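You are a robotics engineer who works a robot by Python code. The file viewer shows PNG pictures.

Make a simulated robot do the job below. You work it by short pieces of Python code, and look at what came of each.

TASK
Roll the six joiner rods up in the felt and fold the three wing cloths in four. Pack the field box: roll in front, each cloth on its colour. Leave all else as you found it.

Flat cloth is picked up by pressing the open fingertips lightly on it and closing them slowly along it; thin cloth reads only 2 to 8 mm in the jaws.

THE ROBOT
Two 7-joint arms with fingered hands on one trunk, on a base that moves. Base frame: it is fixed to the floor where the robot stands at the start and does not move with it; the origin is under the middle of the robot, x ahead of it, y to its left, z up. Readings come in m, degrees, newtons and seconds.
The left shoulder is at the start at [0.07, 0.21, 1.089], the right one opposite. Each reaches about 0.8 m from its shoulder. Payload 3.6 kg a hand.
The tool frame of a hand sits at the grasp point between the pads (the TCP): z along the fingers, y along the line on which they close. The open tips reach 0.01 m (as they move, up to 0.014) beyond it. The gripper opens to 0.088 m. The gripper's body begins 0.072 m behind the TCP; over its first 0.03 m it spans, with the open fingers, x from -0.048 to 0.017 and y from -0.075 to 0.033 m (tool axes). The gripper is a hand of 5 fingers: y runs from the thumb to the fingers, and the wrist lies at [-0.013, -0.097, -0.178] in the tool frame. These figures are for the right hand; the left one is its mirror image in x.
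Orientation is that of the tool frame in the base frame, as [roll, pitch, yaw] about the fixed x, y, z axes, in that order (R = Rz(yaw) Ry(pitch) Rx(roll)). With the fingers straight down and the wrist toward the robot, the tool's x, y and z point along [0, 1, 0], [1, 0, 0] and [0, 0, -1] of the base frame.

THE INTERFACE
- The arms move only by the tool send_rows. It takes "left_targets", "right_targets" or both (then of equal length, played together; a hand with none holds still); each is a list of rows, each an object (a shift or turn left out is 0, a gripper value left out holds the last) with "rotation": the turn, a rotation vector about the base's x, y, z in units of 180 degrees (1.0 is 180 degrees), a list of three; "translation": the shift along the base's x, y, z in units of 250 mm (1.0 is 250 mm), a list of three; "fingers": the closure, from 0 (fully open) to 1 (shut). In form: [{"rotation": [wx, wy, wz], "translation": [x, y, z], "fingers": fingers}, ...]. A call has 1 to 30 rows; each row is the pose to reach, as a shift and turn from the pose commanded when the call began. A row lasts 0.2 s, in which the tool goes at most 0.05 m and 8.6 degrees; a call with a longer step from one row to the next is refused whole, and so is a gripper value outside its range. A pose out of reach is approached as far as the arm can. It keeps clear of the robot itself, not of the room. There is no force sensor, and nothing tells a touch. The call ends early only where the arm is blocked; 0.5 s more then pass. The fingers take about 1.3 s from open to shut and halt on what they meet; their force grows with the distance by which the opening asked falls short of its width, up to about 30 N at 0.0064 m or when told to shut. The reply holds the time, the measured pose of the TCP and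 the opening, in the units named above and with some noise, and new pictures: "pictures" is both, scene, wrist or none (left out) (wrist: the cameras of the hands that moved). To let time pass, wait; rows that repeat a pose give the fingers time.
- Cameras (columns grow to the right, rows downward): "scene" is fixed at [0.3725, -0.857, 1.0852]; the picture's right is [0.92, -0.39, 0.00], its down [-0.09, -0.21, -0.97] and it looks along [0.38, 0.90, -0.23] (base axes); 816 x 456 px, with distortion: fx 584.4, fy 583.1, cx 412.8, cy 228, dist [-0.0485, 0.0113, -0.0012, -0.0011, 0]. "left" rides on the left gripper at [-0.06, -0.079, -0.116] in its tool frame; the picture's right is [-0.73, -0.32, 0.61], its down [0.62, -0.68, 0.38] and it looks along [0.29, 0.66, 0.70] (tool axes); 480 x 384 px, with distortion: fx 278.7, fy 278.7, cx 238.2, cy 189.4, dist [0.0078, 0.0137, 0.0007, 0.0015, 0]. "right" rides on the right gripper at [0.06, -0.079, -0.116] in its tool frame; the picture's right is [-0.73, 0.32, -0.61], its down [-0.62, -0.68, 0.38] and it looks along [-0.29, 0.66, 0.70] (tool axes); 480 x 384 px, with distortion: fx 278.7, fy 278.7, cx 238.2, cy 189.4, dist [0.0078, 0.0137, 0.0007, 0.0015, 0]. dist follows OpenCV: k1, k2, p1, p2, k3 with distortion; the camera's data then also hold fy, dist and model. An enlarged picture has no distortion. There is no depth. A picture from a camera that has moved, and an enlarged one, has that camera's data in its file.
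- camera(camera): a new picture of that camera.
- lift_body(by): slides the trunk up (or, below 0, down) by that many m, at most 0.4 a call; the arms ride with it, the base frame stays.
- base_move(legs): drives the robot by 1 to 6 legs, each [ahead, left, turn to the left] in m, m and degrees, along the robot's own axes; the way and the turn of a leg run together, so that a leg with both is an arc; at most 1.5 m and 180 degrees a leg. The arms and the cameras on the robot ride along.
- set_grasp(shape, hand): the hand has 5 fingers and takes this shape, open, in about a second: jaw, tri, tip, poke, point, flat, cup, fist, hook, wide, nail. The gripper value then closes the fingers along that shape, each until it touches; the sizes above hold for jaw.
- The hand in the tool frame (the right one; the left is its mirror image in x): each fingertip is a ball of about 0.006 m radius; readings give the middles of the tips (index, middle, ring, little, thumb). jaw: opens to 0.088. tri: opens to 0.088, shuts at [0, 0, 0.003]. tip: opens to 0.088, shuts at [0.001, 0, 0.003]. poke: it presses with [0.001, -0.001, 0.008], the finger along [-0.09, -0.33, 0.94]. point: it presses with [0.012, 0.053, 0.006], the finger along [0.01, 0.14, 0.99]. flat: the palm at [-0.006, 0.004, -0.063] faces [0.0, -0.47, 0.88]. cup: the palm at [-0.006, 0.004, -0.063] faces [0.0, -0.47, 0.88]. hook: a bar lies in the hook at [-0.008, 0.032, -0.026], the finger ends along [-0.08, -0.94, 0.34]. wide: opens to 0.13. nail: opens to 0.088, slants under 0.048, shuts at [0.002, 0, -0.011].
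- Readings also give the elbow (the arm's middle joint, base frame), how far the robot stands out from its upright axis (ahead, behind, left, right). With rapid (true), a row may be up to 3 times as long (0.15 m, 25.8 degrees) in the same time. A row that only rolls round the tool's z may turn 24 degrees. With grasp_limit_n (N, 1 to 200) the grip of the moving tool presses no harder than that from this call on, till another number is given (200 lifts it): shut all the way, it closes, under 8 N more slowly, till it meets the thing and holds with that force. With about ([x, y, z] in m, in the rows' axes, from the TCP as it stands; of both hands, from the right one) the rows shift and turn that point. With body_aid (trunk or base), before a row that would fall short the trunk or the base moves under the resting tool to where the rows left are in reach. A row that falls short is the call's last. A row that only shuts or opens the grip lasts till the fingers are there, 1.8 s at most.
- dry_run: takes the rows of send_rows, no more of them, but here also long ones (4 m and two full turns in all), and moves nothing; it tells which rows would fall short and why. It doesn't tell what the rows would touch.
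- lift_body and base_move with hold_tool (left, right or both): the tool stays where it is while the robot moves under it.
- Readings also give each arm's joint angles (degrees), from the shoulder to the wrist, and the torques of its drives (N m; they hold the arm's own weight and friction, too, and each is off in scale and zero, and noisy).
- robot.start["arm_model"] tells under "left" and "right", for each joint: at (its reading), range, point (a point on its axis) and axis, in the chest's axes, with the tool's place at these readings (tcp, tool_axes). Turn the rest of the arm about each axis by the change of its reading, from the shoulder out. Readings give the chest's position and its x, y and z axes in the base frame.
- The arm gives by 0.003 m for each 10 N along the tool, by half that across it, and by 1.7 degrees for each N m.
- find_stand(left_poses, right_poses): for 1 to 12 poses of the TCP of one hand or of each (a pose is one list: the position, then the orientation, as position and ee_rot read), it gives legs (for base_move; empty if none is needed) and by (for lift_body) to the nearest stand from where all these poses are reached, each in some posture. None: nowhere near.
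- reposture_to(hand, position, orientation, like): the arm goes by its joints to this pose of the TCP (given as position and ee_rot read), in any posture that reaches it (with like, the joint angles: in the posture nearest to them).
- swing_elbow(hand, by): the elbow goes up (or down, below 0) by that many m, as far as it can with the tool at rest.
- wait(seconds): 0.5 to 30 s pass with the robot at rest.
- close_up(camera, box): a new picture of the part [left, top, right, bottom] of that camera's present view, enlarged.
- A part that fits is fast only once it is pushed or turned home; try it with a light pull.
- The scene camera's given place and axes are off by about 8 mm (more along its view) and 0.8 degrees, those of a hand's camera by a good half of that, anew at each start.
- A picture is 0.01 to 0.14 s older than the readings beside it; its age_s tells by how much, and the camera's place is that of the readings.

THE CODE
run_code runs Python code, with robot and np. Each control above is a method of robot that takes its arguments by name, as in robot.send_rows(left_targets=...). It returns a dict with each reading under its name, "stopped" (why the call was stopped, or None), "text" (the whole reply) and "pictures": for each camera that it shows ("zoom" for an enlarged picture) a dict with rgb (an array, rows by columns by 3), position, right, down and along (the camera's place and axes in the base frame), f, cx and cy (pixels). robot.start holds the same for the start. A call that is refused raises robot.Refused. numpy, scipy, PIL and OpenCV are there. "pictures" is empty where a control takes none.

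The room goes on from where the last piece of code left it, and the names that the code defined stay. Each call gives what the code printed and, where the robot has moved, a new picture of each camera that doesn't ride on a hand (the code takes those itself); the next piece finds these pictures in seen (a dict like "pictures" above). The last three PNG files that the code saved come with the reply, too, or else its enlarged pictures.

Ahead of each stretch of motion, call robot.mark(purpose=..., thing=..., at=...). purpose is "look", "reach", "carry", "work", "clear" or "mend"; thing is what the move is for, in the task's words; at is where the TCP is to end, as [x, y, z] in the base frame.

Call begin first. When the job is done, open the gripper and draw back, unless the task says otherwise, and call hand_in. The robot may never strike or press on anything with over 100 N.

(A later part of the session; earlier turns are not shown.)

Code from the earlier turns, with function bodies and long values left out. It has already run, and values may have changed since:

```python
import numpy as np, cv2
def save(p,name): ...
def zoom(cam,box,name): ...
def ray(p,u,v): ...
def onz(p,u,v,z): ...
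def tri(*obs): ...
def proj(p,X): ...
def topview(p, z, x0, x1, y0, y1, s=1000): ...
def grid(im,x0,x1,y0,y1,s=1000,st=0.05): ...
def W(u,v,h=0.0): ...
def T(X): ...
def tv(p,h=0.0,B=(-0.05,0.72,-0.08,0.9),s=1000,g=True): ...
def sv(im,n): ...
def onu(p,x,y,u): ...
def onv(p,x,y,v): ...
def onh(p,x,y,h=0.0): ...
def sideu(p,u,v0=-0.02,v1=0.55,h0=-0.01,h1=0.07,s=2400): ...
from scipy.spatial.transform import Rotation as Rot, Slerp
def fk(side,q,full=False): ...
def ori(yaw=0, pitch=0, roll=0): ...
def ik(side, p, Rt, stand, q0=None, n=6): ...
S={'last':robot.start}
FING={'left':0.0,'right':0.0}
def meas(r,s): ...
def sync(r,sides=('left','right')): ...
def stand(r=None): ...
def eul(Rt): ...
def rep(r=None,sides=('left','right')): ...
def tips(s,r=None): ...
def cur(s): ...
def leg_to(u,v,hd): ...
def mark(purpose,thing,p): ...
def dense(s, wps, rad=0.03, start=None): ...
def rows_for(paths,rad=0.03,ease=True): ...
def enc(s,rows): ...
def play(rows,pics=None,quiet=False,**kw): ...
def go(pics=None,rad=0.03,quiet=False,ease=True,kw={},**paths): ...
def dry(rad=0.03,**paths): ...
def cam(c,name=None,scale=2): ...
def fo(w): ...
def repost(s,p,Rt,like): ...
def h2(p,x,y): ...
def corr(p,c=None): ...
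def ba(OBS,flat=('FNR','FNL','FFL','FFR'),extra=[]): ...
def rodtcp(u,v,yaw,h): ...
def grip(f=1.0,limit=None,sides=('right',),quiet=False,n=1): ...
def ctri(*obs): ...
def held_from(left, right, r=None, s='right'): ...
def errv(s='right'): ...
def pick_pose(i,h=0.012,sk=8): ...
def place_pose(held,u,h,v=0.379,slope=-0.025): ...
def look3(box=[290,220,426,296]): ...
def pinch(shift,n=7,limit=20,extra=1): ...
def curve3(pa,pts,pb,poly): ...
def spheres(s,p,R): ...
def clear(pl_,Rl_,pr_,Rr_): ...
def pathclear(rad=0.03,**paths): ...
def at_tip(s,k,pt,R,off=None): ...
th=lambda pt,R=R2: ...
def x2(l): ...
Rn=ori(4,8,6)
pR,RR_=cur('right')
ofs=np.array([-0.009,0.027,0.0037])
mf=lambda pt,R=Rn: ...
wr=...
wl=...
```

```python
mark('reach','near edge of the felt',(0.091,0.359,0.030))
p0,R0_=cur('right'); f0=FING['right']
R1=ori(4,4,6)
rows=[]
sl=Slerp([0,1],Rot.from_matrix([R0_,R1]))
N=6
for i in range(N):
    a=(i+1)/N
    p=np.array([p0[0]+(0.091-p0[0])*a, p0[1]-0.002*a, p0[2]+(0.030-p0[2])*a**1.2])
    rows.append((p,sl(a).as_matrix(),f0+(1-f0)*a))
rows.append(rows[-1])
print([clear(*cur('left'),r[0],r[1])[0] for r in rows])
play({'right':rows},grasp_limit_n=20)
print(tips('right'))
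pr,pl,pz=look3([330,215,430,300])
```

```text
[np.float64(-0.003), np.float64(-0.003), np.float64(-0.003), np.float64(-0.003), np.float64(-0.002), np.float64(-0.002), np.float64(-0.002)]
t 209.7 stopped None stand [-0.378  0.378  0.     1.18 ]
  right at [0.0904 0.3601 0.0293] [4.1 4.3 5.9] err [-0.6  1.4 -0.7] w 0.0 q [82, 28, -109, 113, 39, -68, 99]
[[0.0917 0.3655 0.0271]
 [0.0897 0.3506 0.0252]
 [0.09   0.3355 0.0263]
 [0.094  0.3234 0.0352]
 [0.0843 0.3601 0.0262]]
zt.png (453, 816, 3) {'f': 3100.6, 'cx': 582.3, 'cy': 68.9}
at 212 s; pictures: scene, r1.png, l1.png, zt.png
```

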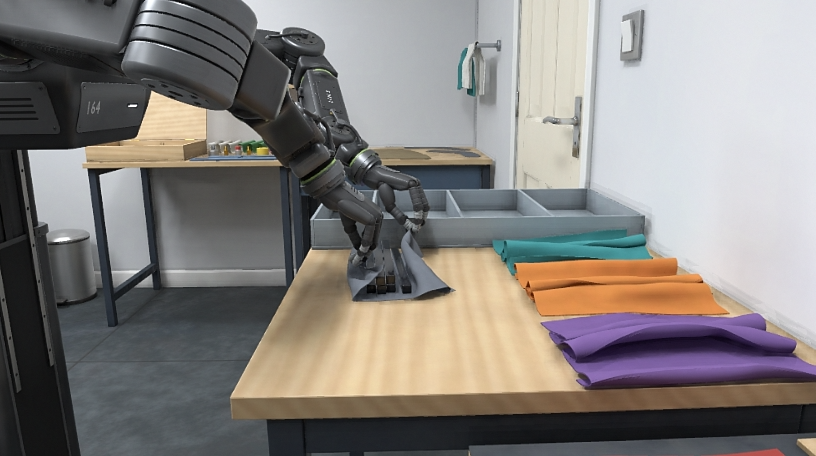

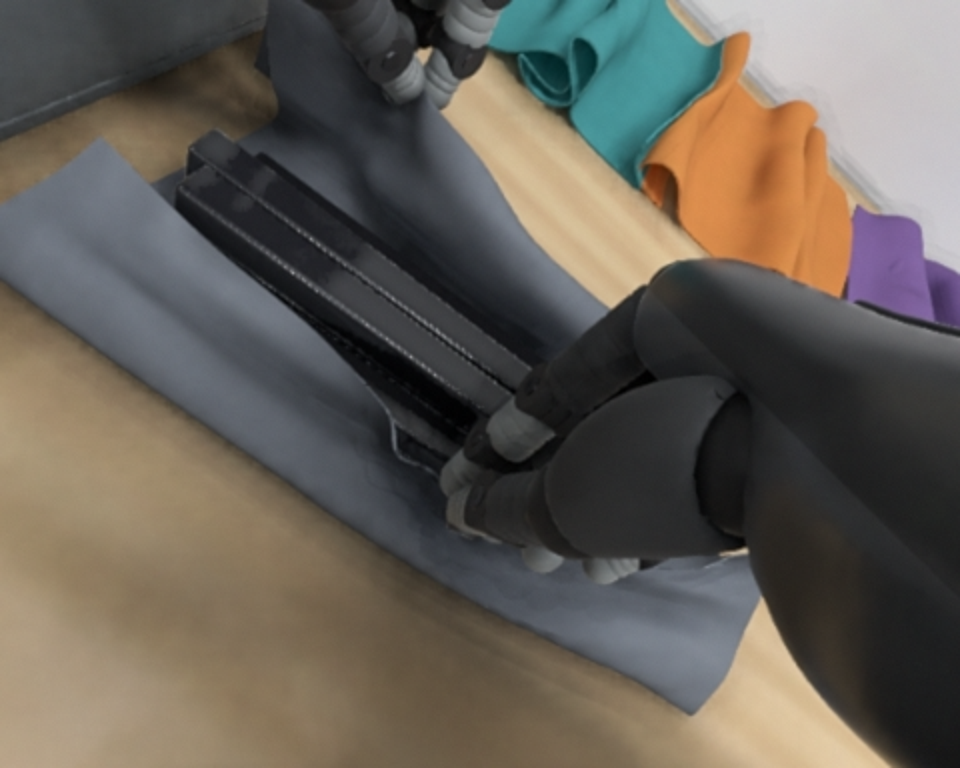

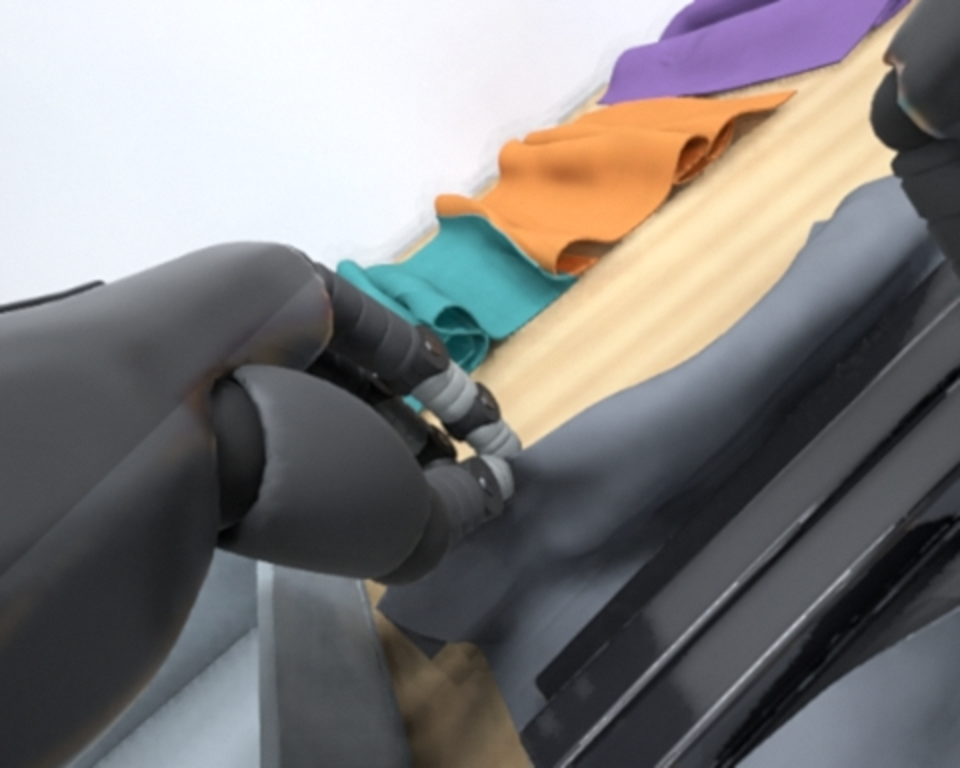

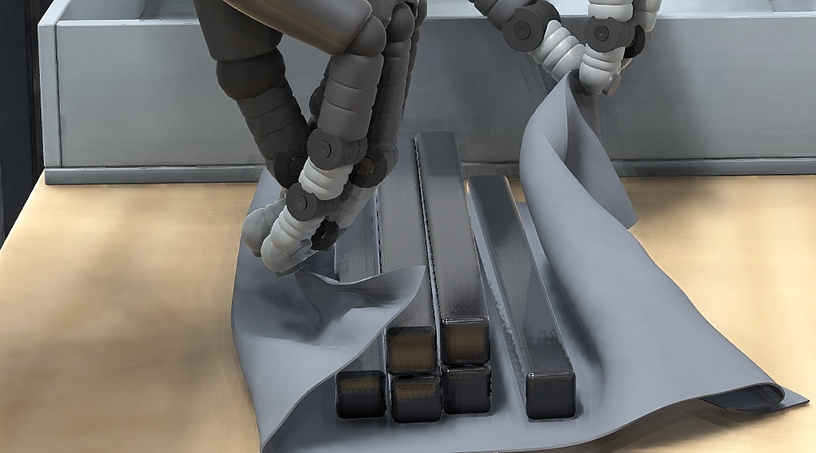

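```python
z2=zoom('right',[170,190,330,320],'zr.png')
z=zoom('scene',[345,245,400,295],'zt.png')
print(S['last']['text'])
```

```text
zr.png (384, 480, 3) {'f': 826.2, 'cx': 205.3, 'cy': -1.8}
zt.png (453, 816, 3) {'f': 5264.4, 'cx': 771.4, 'cy': -153.5}
clock: 209.7
left_position: [0.731, -0.0042, 0.8723]
left_ee_rot: [161.4, 9.4, 51.2]
left_width: 0.0021
left_shape: jaw
left_fingertips: [[-0.0072, 0.0097, 0.0037], [0.0103, 0.0053, 0.0022], [0.022, 0.0028, -0.0002], [0.0361, 0.0053, -0.0098], [-0.0027, 0.0019, -0.0002]]
left_joint angles: [90.2, 38.5, -123.7, 110.4, 4.8, -43.4, 112.9]
left_joint torques: [12.05, 0.6, 5.3, -0.11, -0.46, 0.01, 0.08]
left_elbow: [0.638, 0.3626, 1.1656]
right_position: [0.6217, -0.0592, 0.8503]
right_ee_rot: [-175.7, -5.9, 71.9]
right_width: 0.0
right_shape: jaw
right_fingertips: [[0.005, 0.0018, 0.0026], [-0.0098, -0.0011, 0.0032], [-0.0247, -0.002, 0.0006], [-0.0361, 0.0005, -0.0097], [0.0, -0.0059, 0.0036]]
right_joint angles: [81.9, 27.7, -108.8, 112.9, 38.8, -67.8, 99.4]
right_joint torques: [13.06, -0.22, 8.29, 0.74, -0.36, 0.03, 0.01]
right_elbow: [0.3951, -0.3045, 1.1298]
right joints allow a turn about the tool's z of: [120.0, -60.0]
trunk travel left (down, up): [-0.716, 0.224]
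robot x, y, heading: [0.1935, 0.1309, -21.8]
stands out: [0.585, 0.267, 0.457, 0.395]
chest position: [0.1955, 0.1278, 1.1797]
chest axes: [[0.929, -0.37, -0.0031], [0.37, 0.929, -0.0003], [0.003, -0.0009, 1.0]]
at 214 s; pictures: zr.png, zt.png
```

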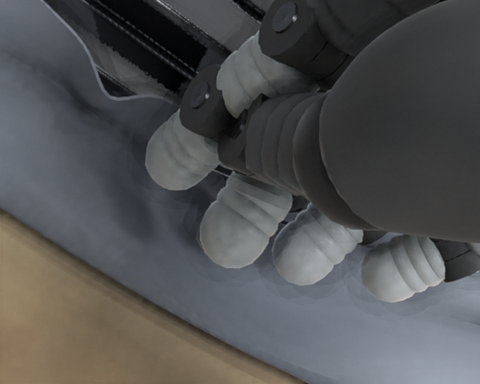

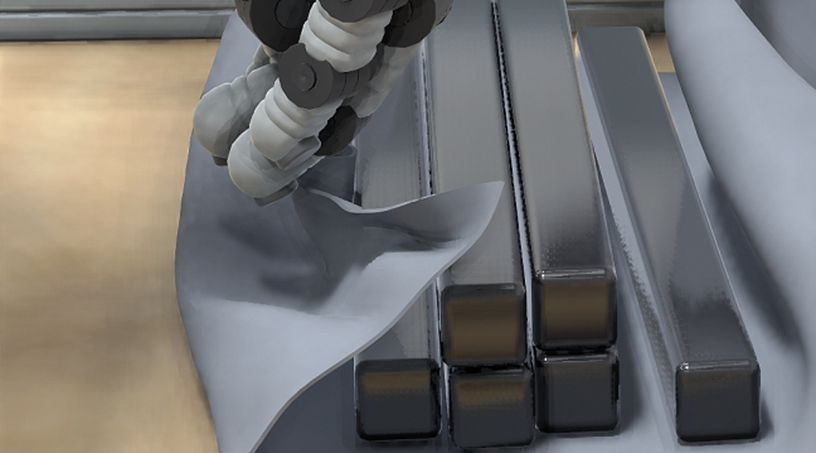

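```python
mark('reach','far flap of the felt',(0.195,0.305,0.075))
path=[((0.094,0.352,0.065),ori(6,4,6),fo(0.02),0.02),((0.14,0.32,0.09),ori(10,2,6),fo(0.05),0.035),((0.195,0.305,0.075),ori(14,0,4),fo(0.06),0.03)]
print(pathclear(right=path)); dry(right=path)
go(right=path)
pr,pl,pz=look3([330,215,470,310])
```

```text
[0.003, 0.016, 0.032, 0.049, 0.062, 0.071, 0.077]
7 rows: every row is in reach
right fingertips at the last pose, as now bent (base frame): [[0.698, -0.142, 0.893], [0.689, -0.155, 0.895], [0.692, -0.171, 0.893], [0.693, -0.184, 0.903], [0.707, -0.15, 0.897]]
t 217.0 stopped None stand [-0.378  0.378  0.     1.177]
  right at [0.194  0.3057 0.0745] [13.9  0.1  3.8] err [-1.   0.7 -0.5] w 0.048 q [89, 34, -108, 99, 51, -50, 71]
zt.png (453, 816, 3) {'f': 2773.4, 'cx': 468.8, 'cy': 61.6}
at 217 s; pictures: scene, r1.png, l1.png, zt.png
```

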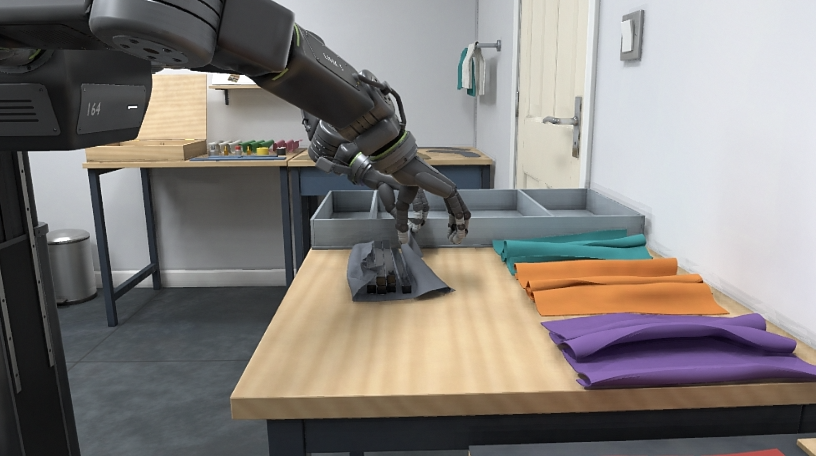

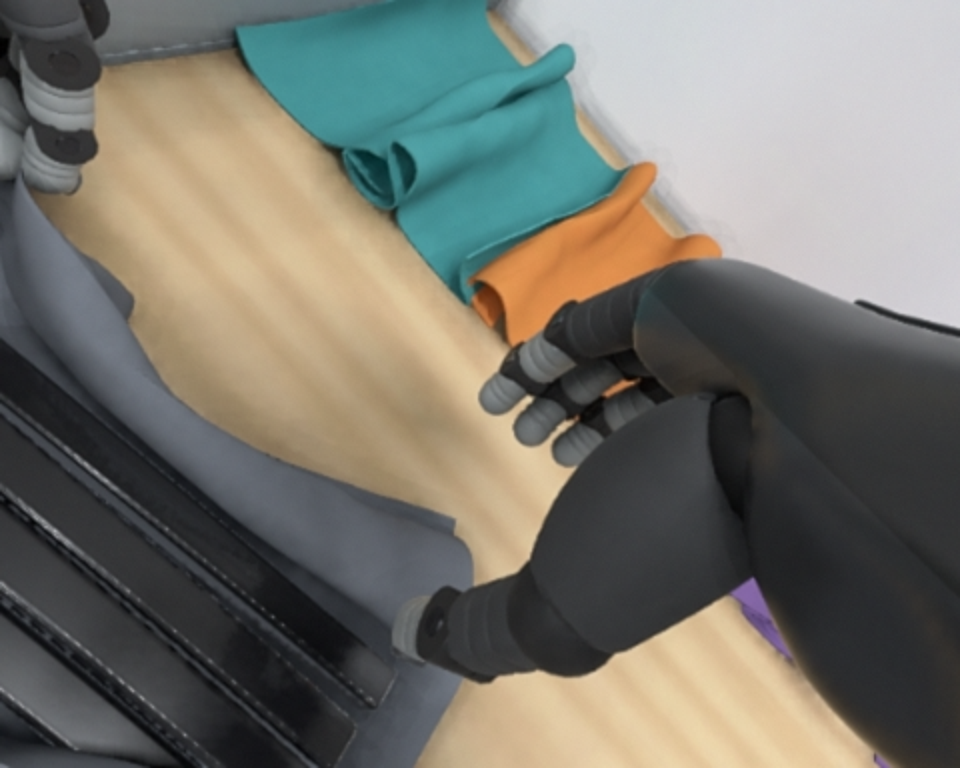

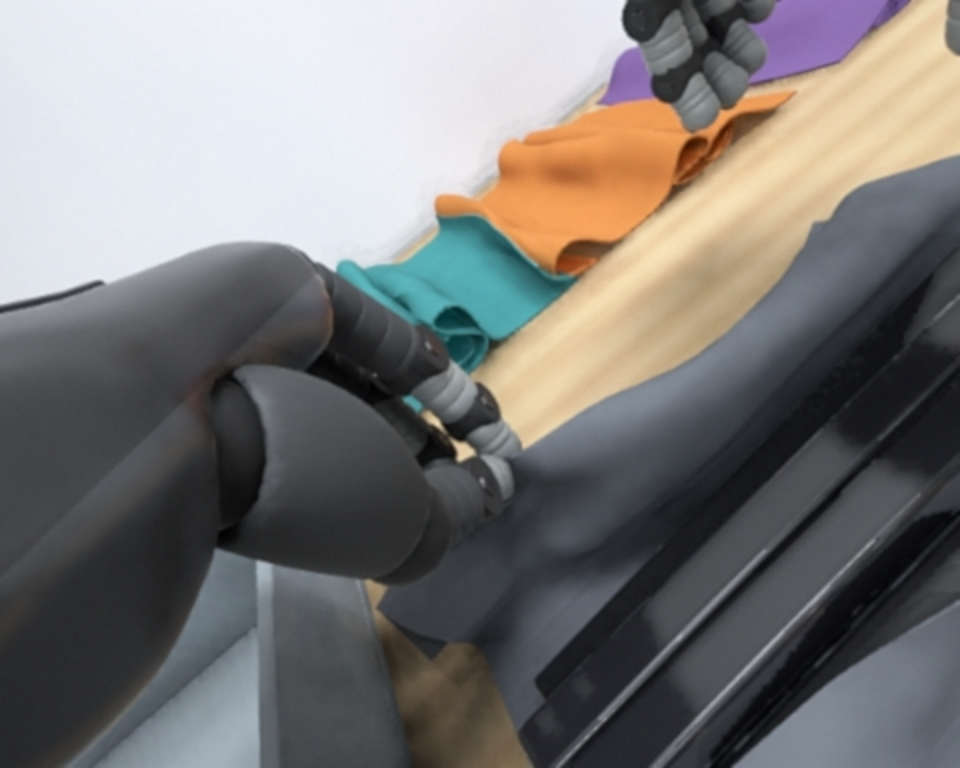

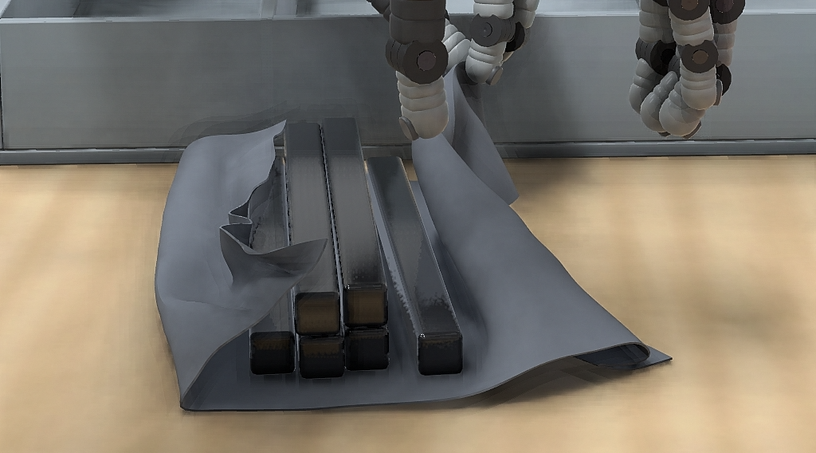

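```python
print(ctri(h2(pr,455,520),h2(pl,816,222),(pz,670,358)))
for nm,pts in dict(sil=[(160,385),(215,432),(280,460),(350,490),(420,515),(460,540),(472,580),(465,670),(420,765)],rod=[(385,705),(395,665)],hem=[(133,300),(130,320),(95,262)]).items():
    for x,y in pts: print(nm,(x,y),[onh(corr(pr),x/2-.25,y/2-.25,h).round(3).tolist() for h in (0.003,0.015,0.03)])
for x,y in [(645,345),(570,355),(460,400),(178,408),(325,240),(515,200),(560,265),(600,310)]:
    print((x,y),[onv(corr(pz),x,y,v).round(3).tolist() for v in (0.25,0.30,0.35,0.45)])
sv(tv(corr(pr),0.01,(0.08,0.28,0.2,0.5),3000),'t1.png')
z=zoom('right',[100,200,280,344],'zr.png')
z=zoom('scene',[405,265,465,300],'zt.png')
```

```text
(array([0.2279, 0.2867, 0.0013]), [0.0006, 0.001, 0.0005])
sil (160, 385) [[0.18, 0.395, 0.003], [0.176, 0.391, 0.015], [0.17, 0.387, 0.03]]
sil (215, 432) [[0.182, 0.372, 0.003], [0.178, 0.37, 0.015], [0.172, 0.367, 0.03]]
sil (280, 460) [[0.192, 0.351, 0.003], [0.187, 0.35, 0.015], [0.18, 0.349, 0.03]]
sil (350, 490) [[0.203, 0.326, 0.003], [0.197, 0.327, 0.015], [0.19, 0.328, 0.03]]
sil (420, 515) [[0.217, 0.3, 0.003], [0.21, 0.302, 0.015], [0.202, 0.306, 0.03]]
sil (460, 540) [[0.223, 0.281, 0.003], [0.215, 0.285, 0.015], [0.206, 0.289, 0.03]]
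sil (472, 580) [[0.214, 0.268, 0.003], [0.208, 0.272, 0.015], [0.199, 0.278, 0.03]]
sil (465, 670) [[0.188, 0.252, 0.003], [0.183, 0.257, 0.015], [0.176, 0.264, 0.03]]
sil (420, 765) [[0.156, 0.249, 0.003], [0.153, 0.254, 0.015], [0.149, 0.262, 0.03]]
rod (385, 705) [[0.161, 0.269, 0.003], [0.158, 0.274, 0.015], [0.154, 0.279, 0.03]]
rod (395, 665) [[0.172, 0.274, 0.003], [0.168, 0.278, 0.015], [0.163, 0.283, 0.03]]
hem (133, 300) [[0.194, 0.425, 0.003], [0.188, 0.419, 0.015], [0.181, 0.412, 0.03]]
hem (130, 320) [[0.188, 0.419, 0.003], [0.183, 0.414, 0.015], [0.177, 0.408, 0.03]]
hem (95, 262) [[0.194, 0.442, 0.003], [0.188, 0.436, 0.015], [0.181, 0.427, 0.03]]
(645, 345) [[0.218, 0.25, 0.018], [0.222, 0.3, 0.001], [0.227, 0.35, -0.016], [0.236, 0.45, -0.05]]
(570, 355) [[0.197, 0.25, 0.016], [0.2, 0.3, -0.002], [0.203, 0.35, -0.019], [0.209, 0.45, -0.053]]
(460, 400) [[0.167, 0.25, 0.003], [0.168, 0.3, -0.015], [0.169, 0.35, -0.033], [0.17, 0.45, -0.07]]
(178, 408) [[0.089, 0.25, 0.001], [0.085, 0.3, -0.017], [0.08, 0.35, -0.035], [0.071, 0.45, -0.071]]
(325, 240) [[0.131, 0.25, 0.049], [0.129, 0.3, 0.034], [0.127, 0.35, 0.019], [0.124, 0.45, -0.01]]
(515, 200) [[0.182, 0.25, 0.06], [0.184, 0.3, 0.046], [0.186, 0.35, 0.032], [0.19, 0.45, 0.003]]
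(560, 265) [[0.194, 0.25, 0.041], [0.197, 0.3, 0.026], [0.2, 0.35, 0.01], [0.206, 0.45, -0.02]]
(600, 310) [[0.206, 0.25, 0.028], [0.209, 0.3, 0.012], [0.213, 0.35, -0.004], [0.22, 0.45, -0.037]]
zr.png (384, 480, 3) {'f': 743.8, 'cx': 368.5, 'cy': -27.4}
zt.png (453, 816, 3) {'f': 7508.0, 'cx': 122.3, 'cy': -476.5}
at 217 s; pictures: t1.png, zr.png, zt.png
```

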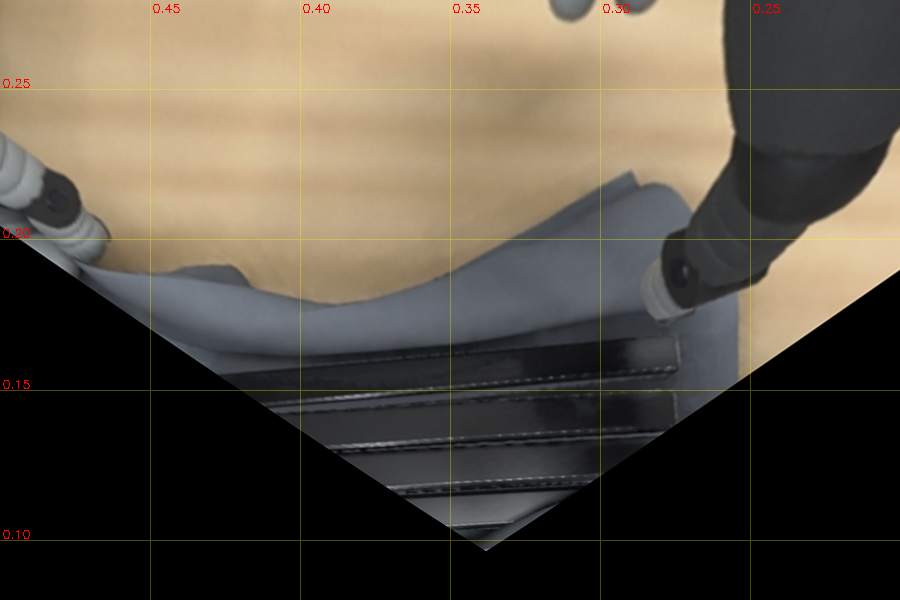

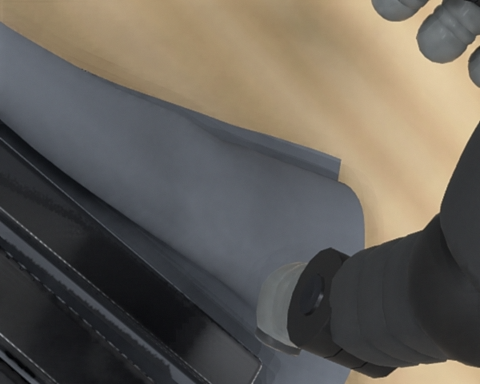

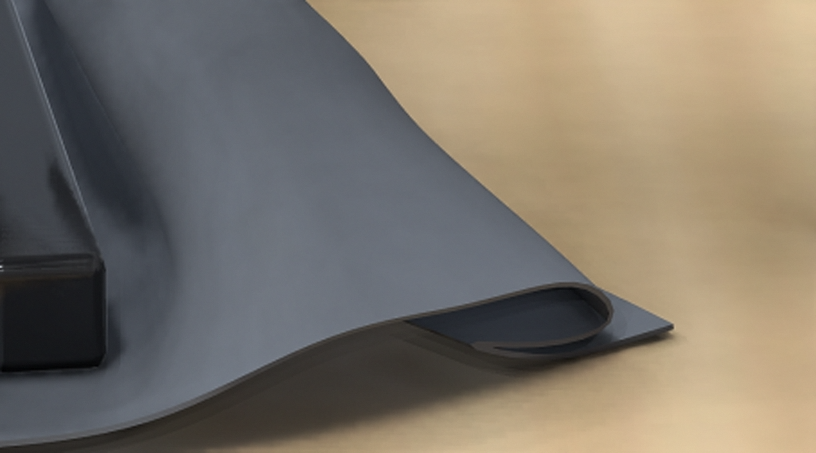

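```python
Rg=ori(18,0,0); d=np.array([np.cos(np.radians(18)),np.sin(np.radians(18)),0])
th=np.array([0.190,0.297,0.0])
w0=0.048
ps=th+d*(w0/2+0.006)+[0,0,0.0102]
mark('reach','far flap of the felt',tuple(ps-d*w0/2))
path=[(ps+[0,0,0.025],Rg,fo(w0),0.025),(ps,Rg,fo(w0),0.012)]
print(ps,pathclear(right=path))
go(right=path,rad=0.015)
print(tips('right'))
pr,pl,pz=look3([360,235,490,315])
```

```text
[0.2185317  0.30627051 0.0102    ] [0.074, 0.073, 0.074, 0.074, 0.075]
t 218.6 stopped None stand [-0.378  0.378  0.     1.178]
  right at [0.2176 0.3069 0.0093] [18.1 -0.1 -0.1] err [-0.9  0.6 -0.9] w 0.0489 q [83, 28, -111, 87, 47, -43, 66]
[[0.2449 0.3207 0.0068]
 [0.249  0.3069 0.0068]
 [0.2541 0.295  0.0095]
 [0.2587 0.2824 0.02  ]
 [0.1893 0.2974 0.0062]]
zt.png (453, 816, 3) {'f': 3288.1, 'cx': 338.7, 'cy': -39.8}
at 219 s; pictures: scene, r1.png, l1.png, zt.png
```

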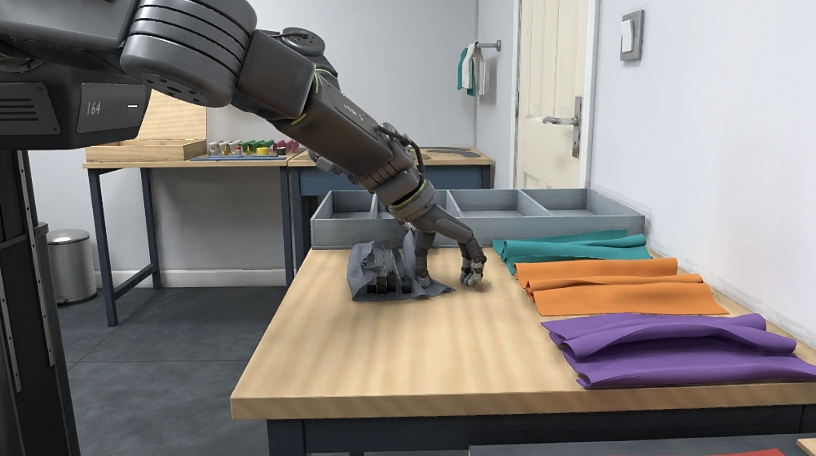

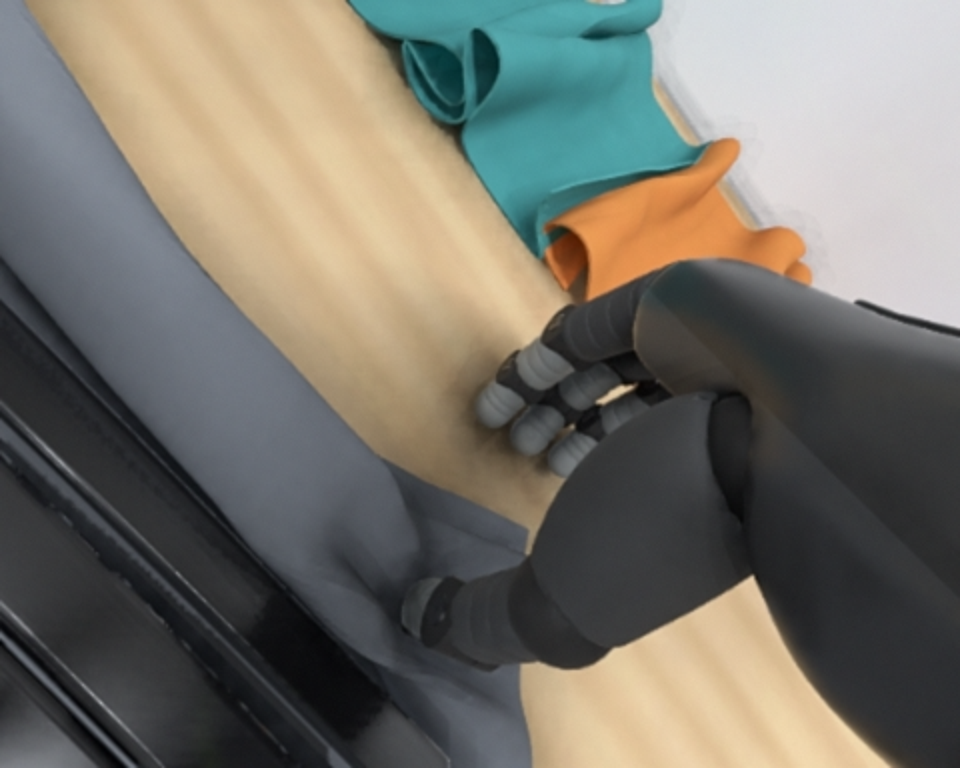

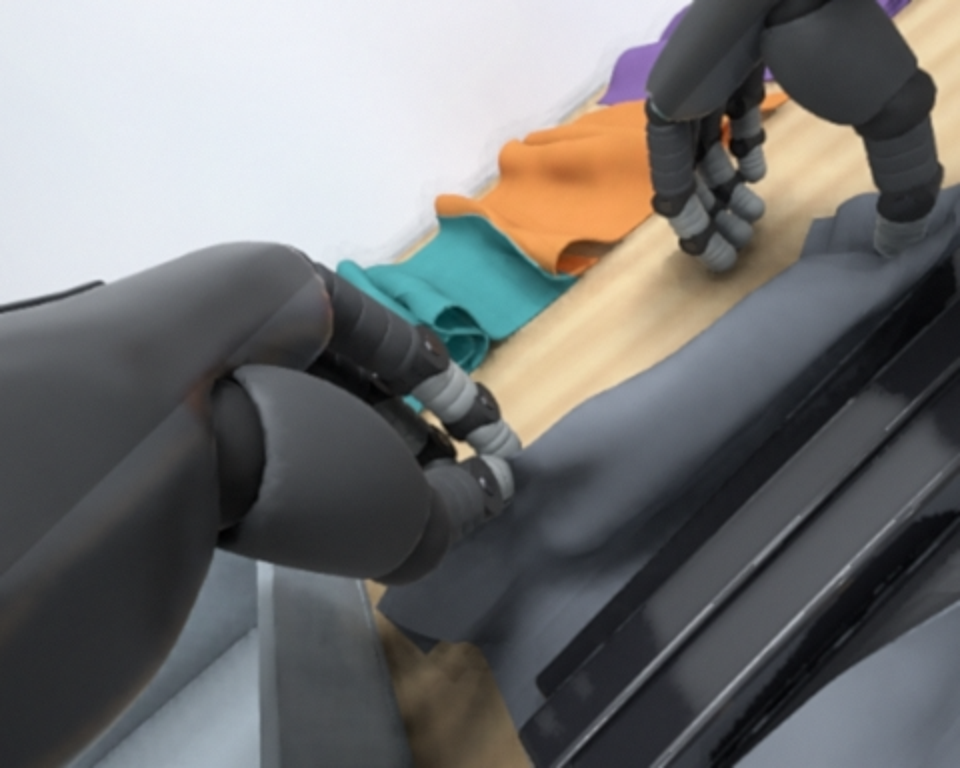

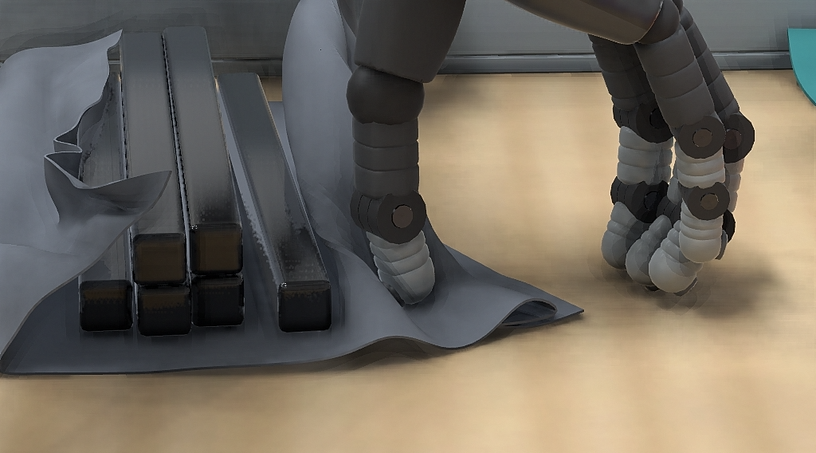

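```python
pinch({'right':-d*(w0/2-0.002)+[0,0,0.0005]},n=8,limit=20)
print(tips('right'))
mark('work','far flap of the felt',(0.19,0.30,0.035))
go(right=[((0.19,0.30,0.032),ori(14,0,0),None,0.012)])
print(tips('right'))
pr,pl,pz=look3([345,225,475,310])
```

```text
t 221.1 stopped None stand [-0.378  0.378  0.     1.179]
  right at [0.1963 0.3005 0.0126] [17.9  0.   0.2] err [-1.3  1.   1.9] w 0.0 q [84, 31, -112, 93, 44, -45, 70]
[[0.1968 0.3068 0.0093]
 [0.1999 0.2912 0.0084]
 [0.2018 0.2781 0.0121]
 [0.2069 0.2672 0.0225]
 [0.1894 0.2982 0.0081]]
t 222.4 stopped None stand [-0.378  0.378  0.     1.179]
  right at [0.1894 0.2997 0.0303] [14.1 -0.   0. ] err [-0.6 -0.3 -1.7] w 0.0 q [85, 32, -111, 97, 44, -50, 74]
[[0.1866 0.3043 0.028 ]
 [0.1931 0.2887 0.0264]
 [0.1934 0.277  0.0299]
 [0.1978 0.2658 0.0403]
 [0.1912 0.2992 0.0292]]
zt.png (453, 816, 3) {'f': 3097.6, 'cx': 422.6, 'cy': 15.9}
at 223 s; pictures: scene, r1.png, l1.png, zt.png
```

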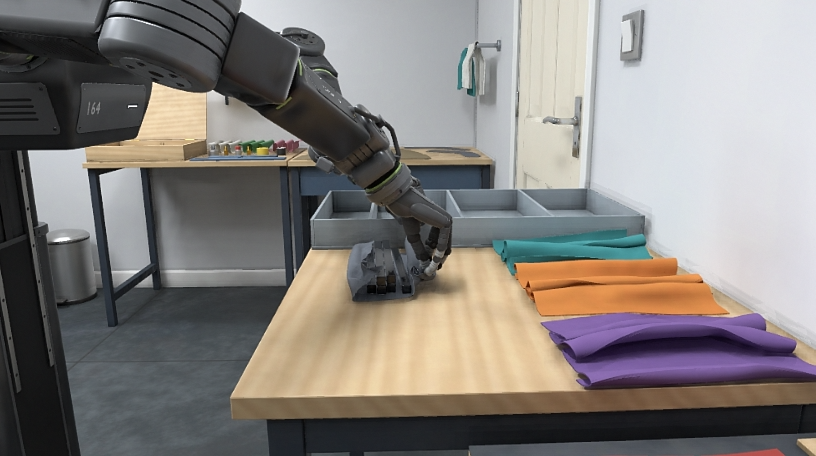

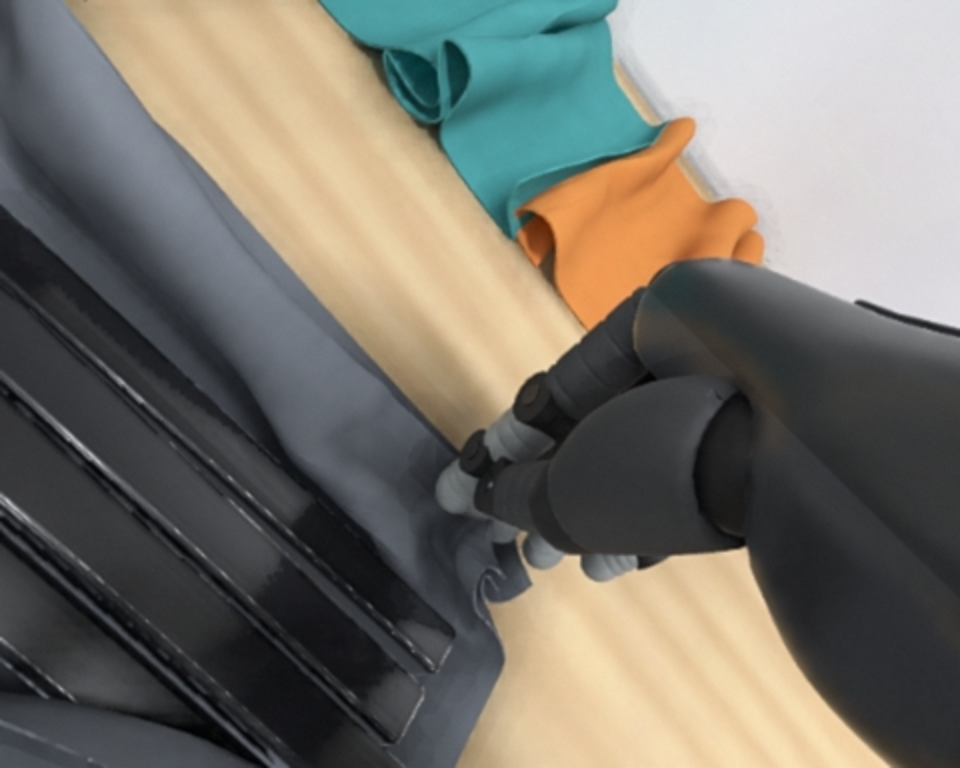

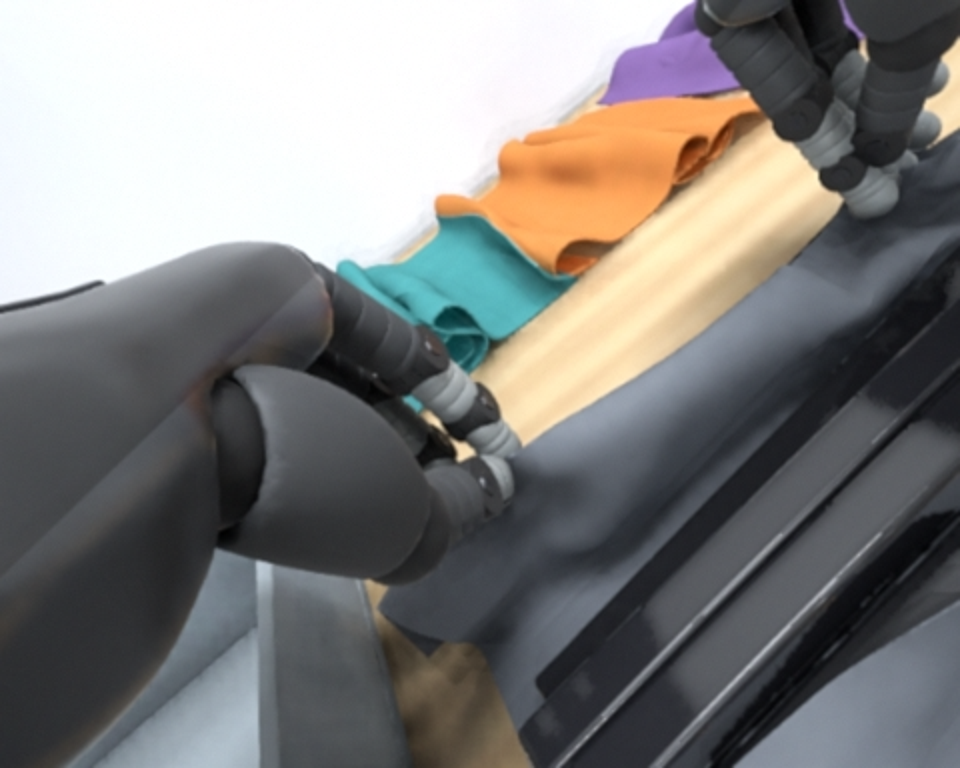

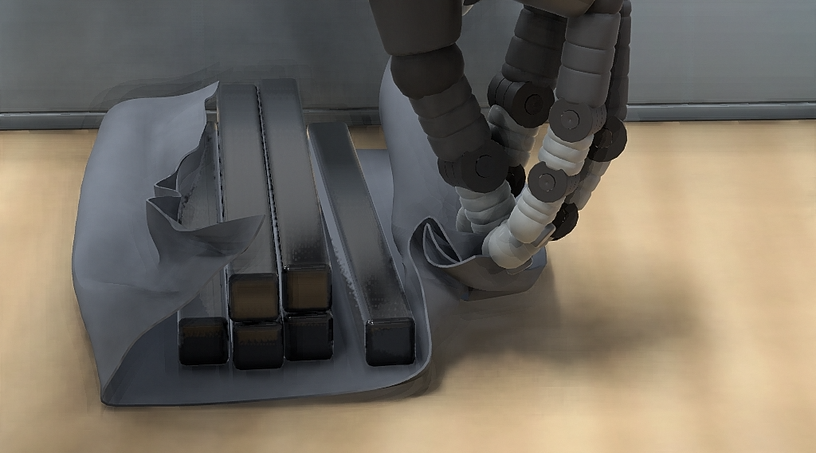

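```python
z2=zoom('right',[190,210,310,310],'zr.png')
z=zoom('scene',[398,255,448,295],'zt.png')
z3=zoom('left',[370,30,480,150],'zl.png')
```

```text
zr.png (384, 480, 3) {'f': 1073.6, 'cx': 194.7, 'cy': -79.3}
zt.png (453, 816, 3) {'f': 6583.2, 'cx': 292.6, 'cy': -305.3}
zl.png (384, 480, 3) {'f': 897.9, 'cx': -302.2, 'cy': 509.3}
at 223 s; pictures: zr.png, zt.png, zl.png
```

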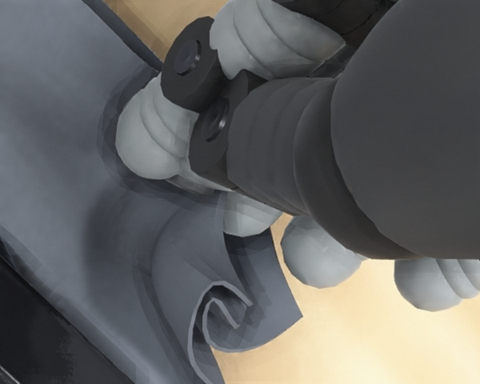

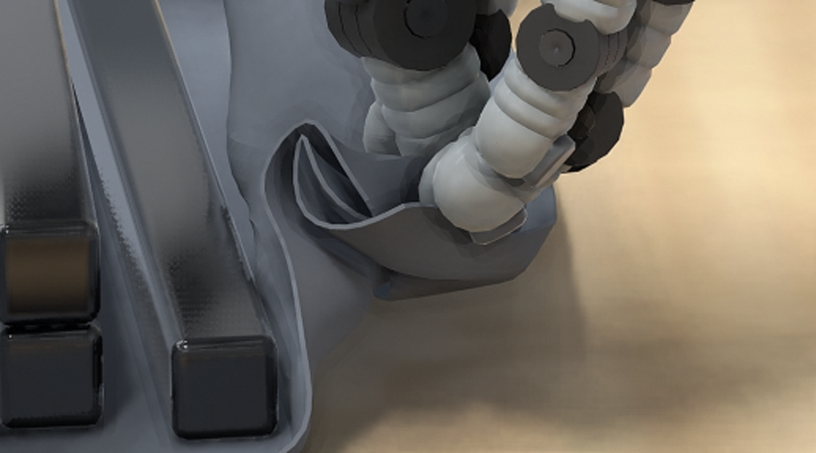

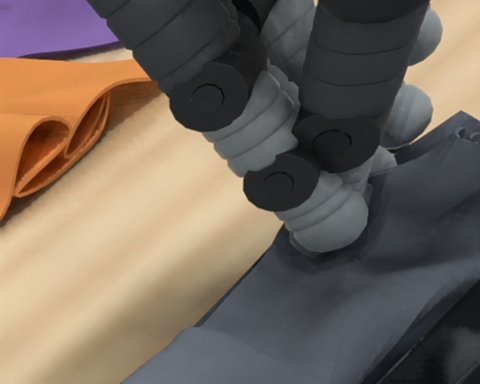

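```python
mark('work','felt round the rods',(0.145,0.302,0.066))
L=[((0.136,0.453,0.076),ori(-8,-16,-6),None,0.007)]
Rr=[((0.168,0.301,0.050),ori(10,-5,0),None,0.007),((0.148,0.302,0.064),ori(8,-10,0),None,0.007)]
print(pathclear(left=L,right=Rr))
go(left=L,right=Rr)
print(tips('right'))
pr,pl,pz=look3([325,215,455,305])
```

```text
[0.057, 0.052, 0.047, 0.042, 0.037, 0.032, 0.027, 0.022, 0.02]
t 225.2 stopped None stand [-0.378  0.378  0.     1.179]
  left at [0.1367 0.4534 0.0754] [ -8.2 -15.9  -5.9] err [ 0.7  0.4 -0.6] w 0.0021 q [95, 37, -124, 121, 14, -60, 112]
  right at [0.1457 0.3023 0.0625] [ 8.3 -9.8  0.1] err [-2.3  0.3 -1.5] w 0.0 q [83, 37, -108, 115, 25, -66, 92]
[[0.1439 0.3073 0.06  ]
 [0.1492 0.292  0.0578]
 [0.1476 0.2794 0.0618]
 [0.149  0.2675 0.0723]
 [0.149  0.3016 0.0625]]
zt.png (453, 816, 3) {'f': 2927.9, 'cx': 522.2, 'cy': 65.0}
at 227 s; pictures: scene, r1.png, l1.png, zt.png
```

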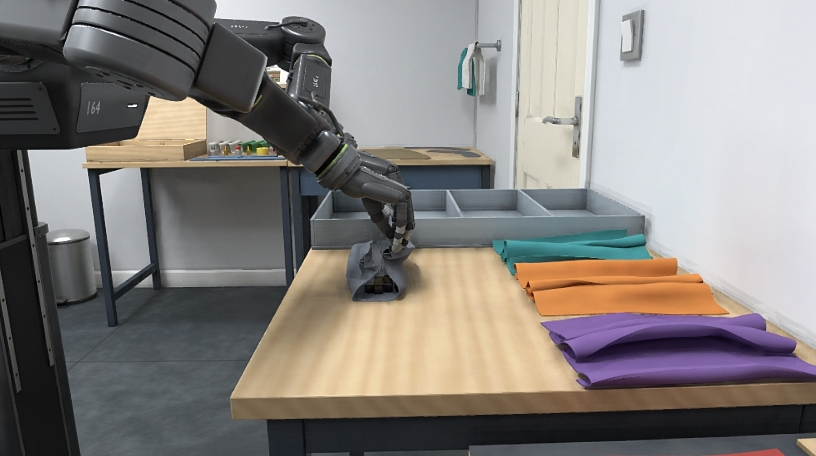

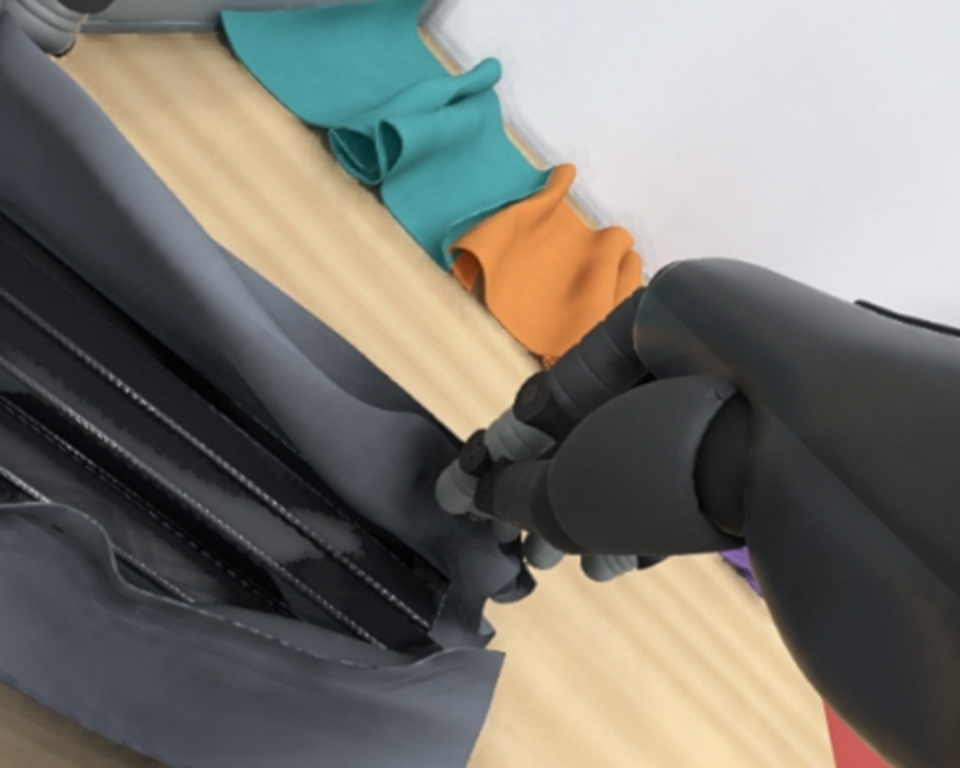

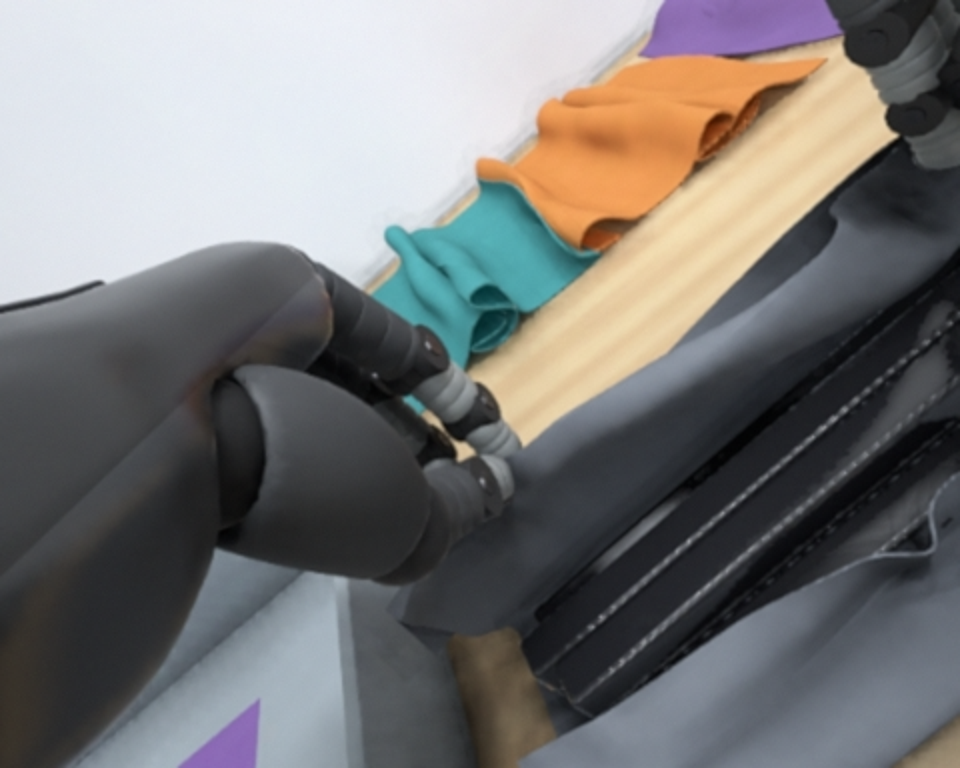

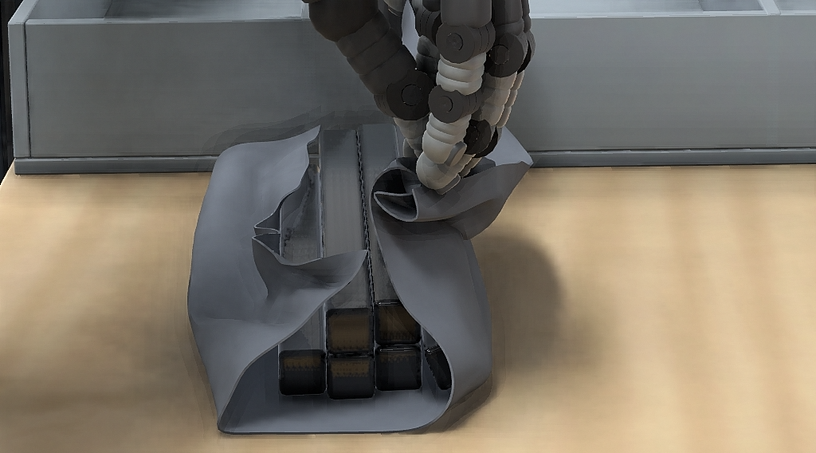

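```python
L=[((0.118,0.455,0.092),ori(-8,-16,-6),None,0.006)]
Rr=[((0.130,0.304,0.082),ori(8,-14,2),None,0.006)]
print(pathclear(left=L,right=Rr))
go(left=L,right=Rr)
print(tips('right'))
pr,pl,pz=look3([325,215,455,305])
```

```text
[0.02, 0.021, 0.022, 0.022, 0.023, 0.024]
t 233.0 stopped None stand [-0.378  0.378  0.     1.179]
  left at [0.1177 0.4552 0.0906] [ -8.  -15.8  -5.8] err [-0.3  0.2 -1.4] w 0.0021 q [97, 39, -124, 126, 15, -63, 112]
  right at [0.1288 0.304  0.0806] [  7.8 -13.8   2.2] err [-1.2 -0.  -1.4] w 0.0 q [83, 40, -108, 122, 20, -69, 97]
[[0.1272 0.3091 0.0782]
 [0.1326 0.2939 0.0757]
 [0.1307 0.2811 0.079 ]
 [0.1315 0.2688 0.089 ]
 [0.1321 0.3032 0.0808]]
zt.png (453, 816, 3) {'f': 2927.9, 'cx': 522.2, 'cy': 65.0}
at 235 s; pictures: scene, r1.png, l1.png, zt.png
```

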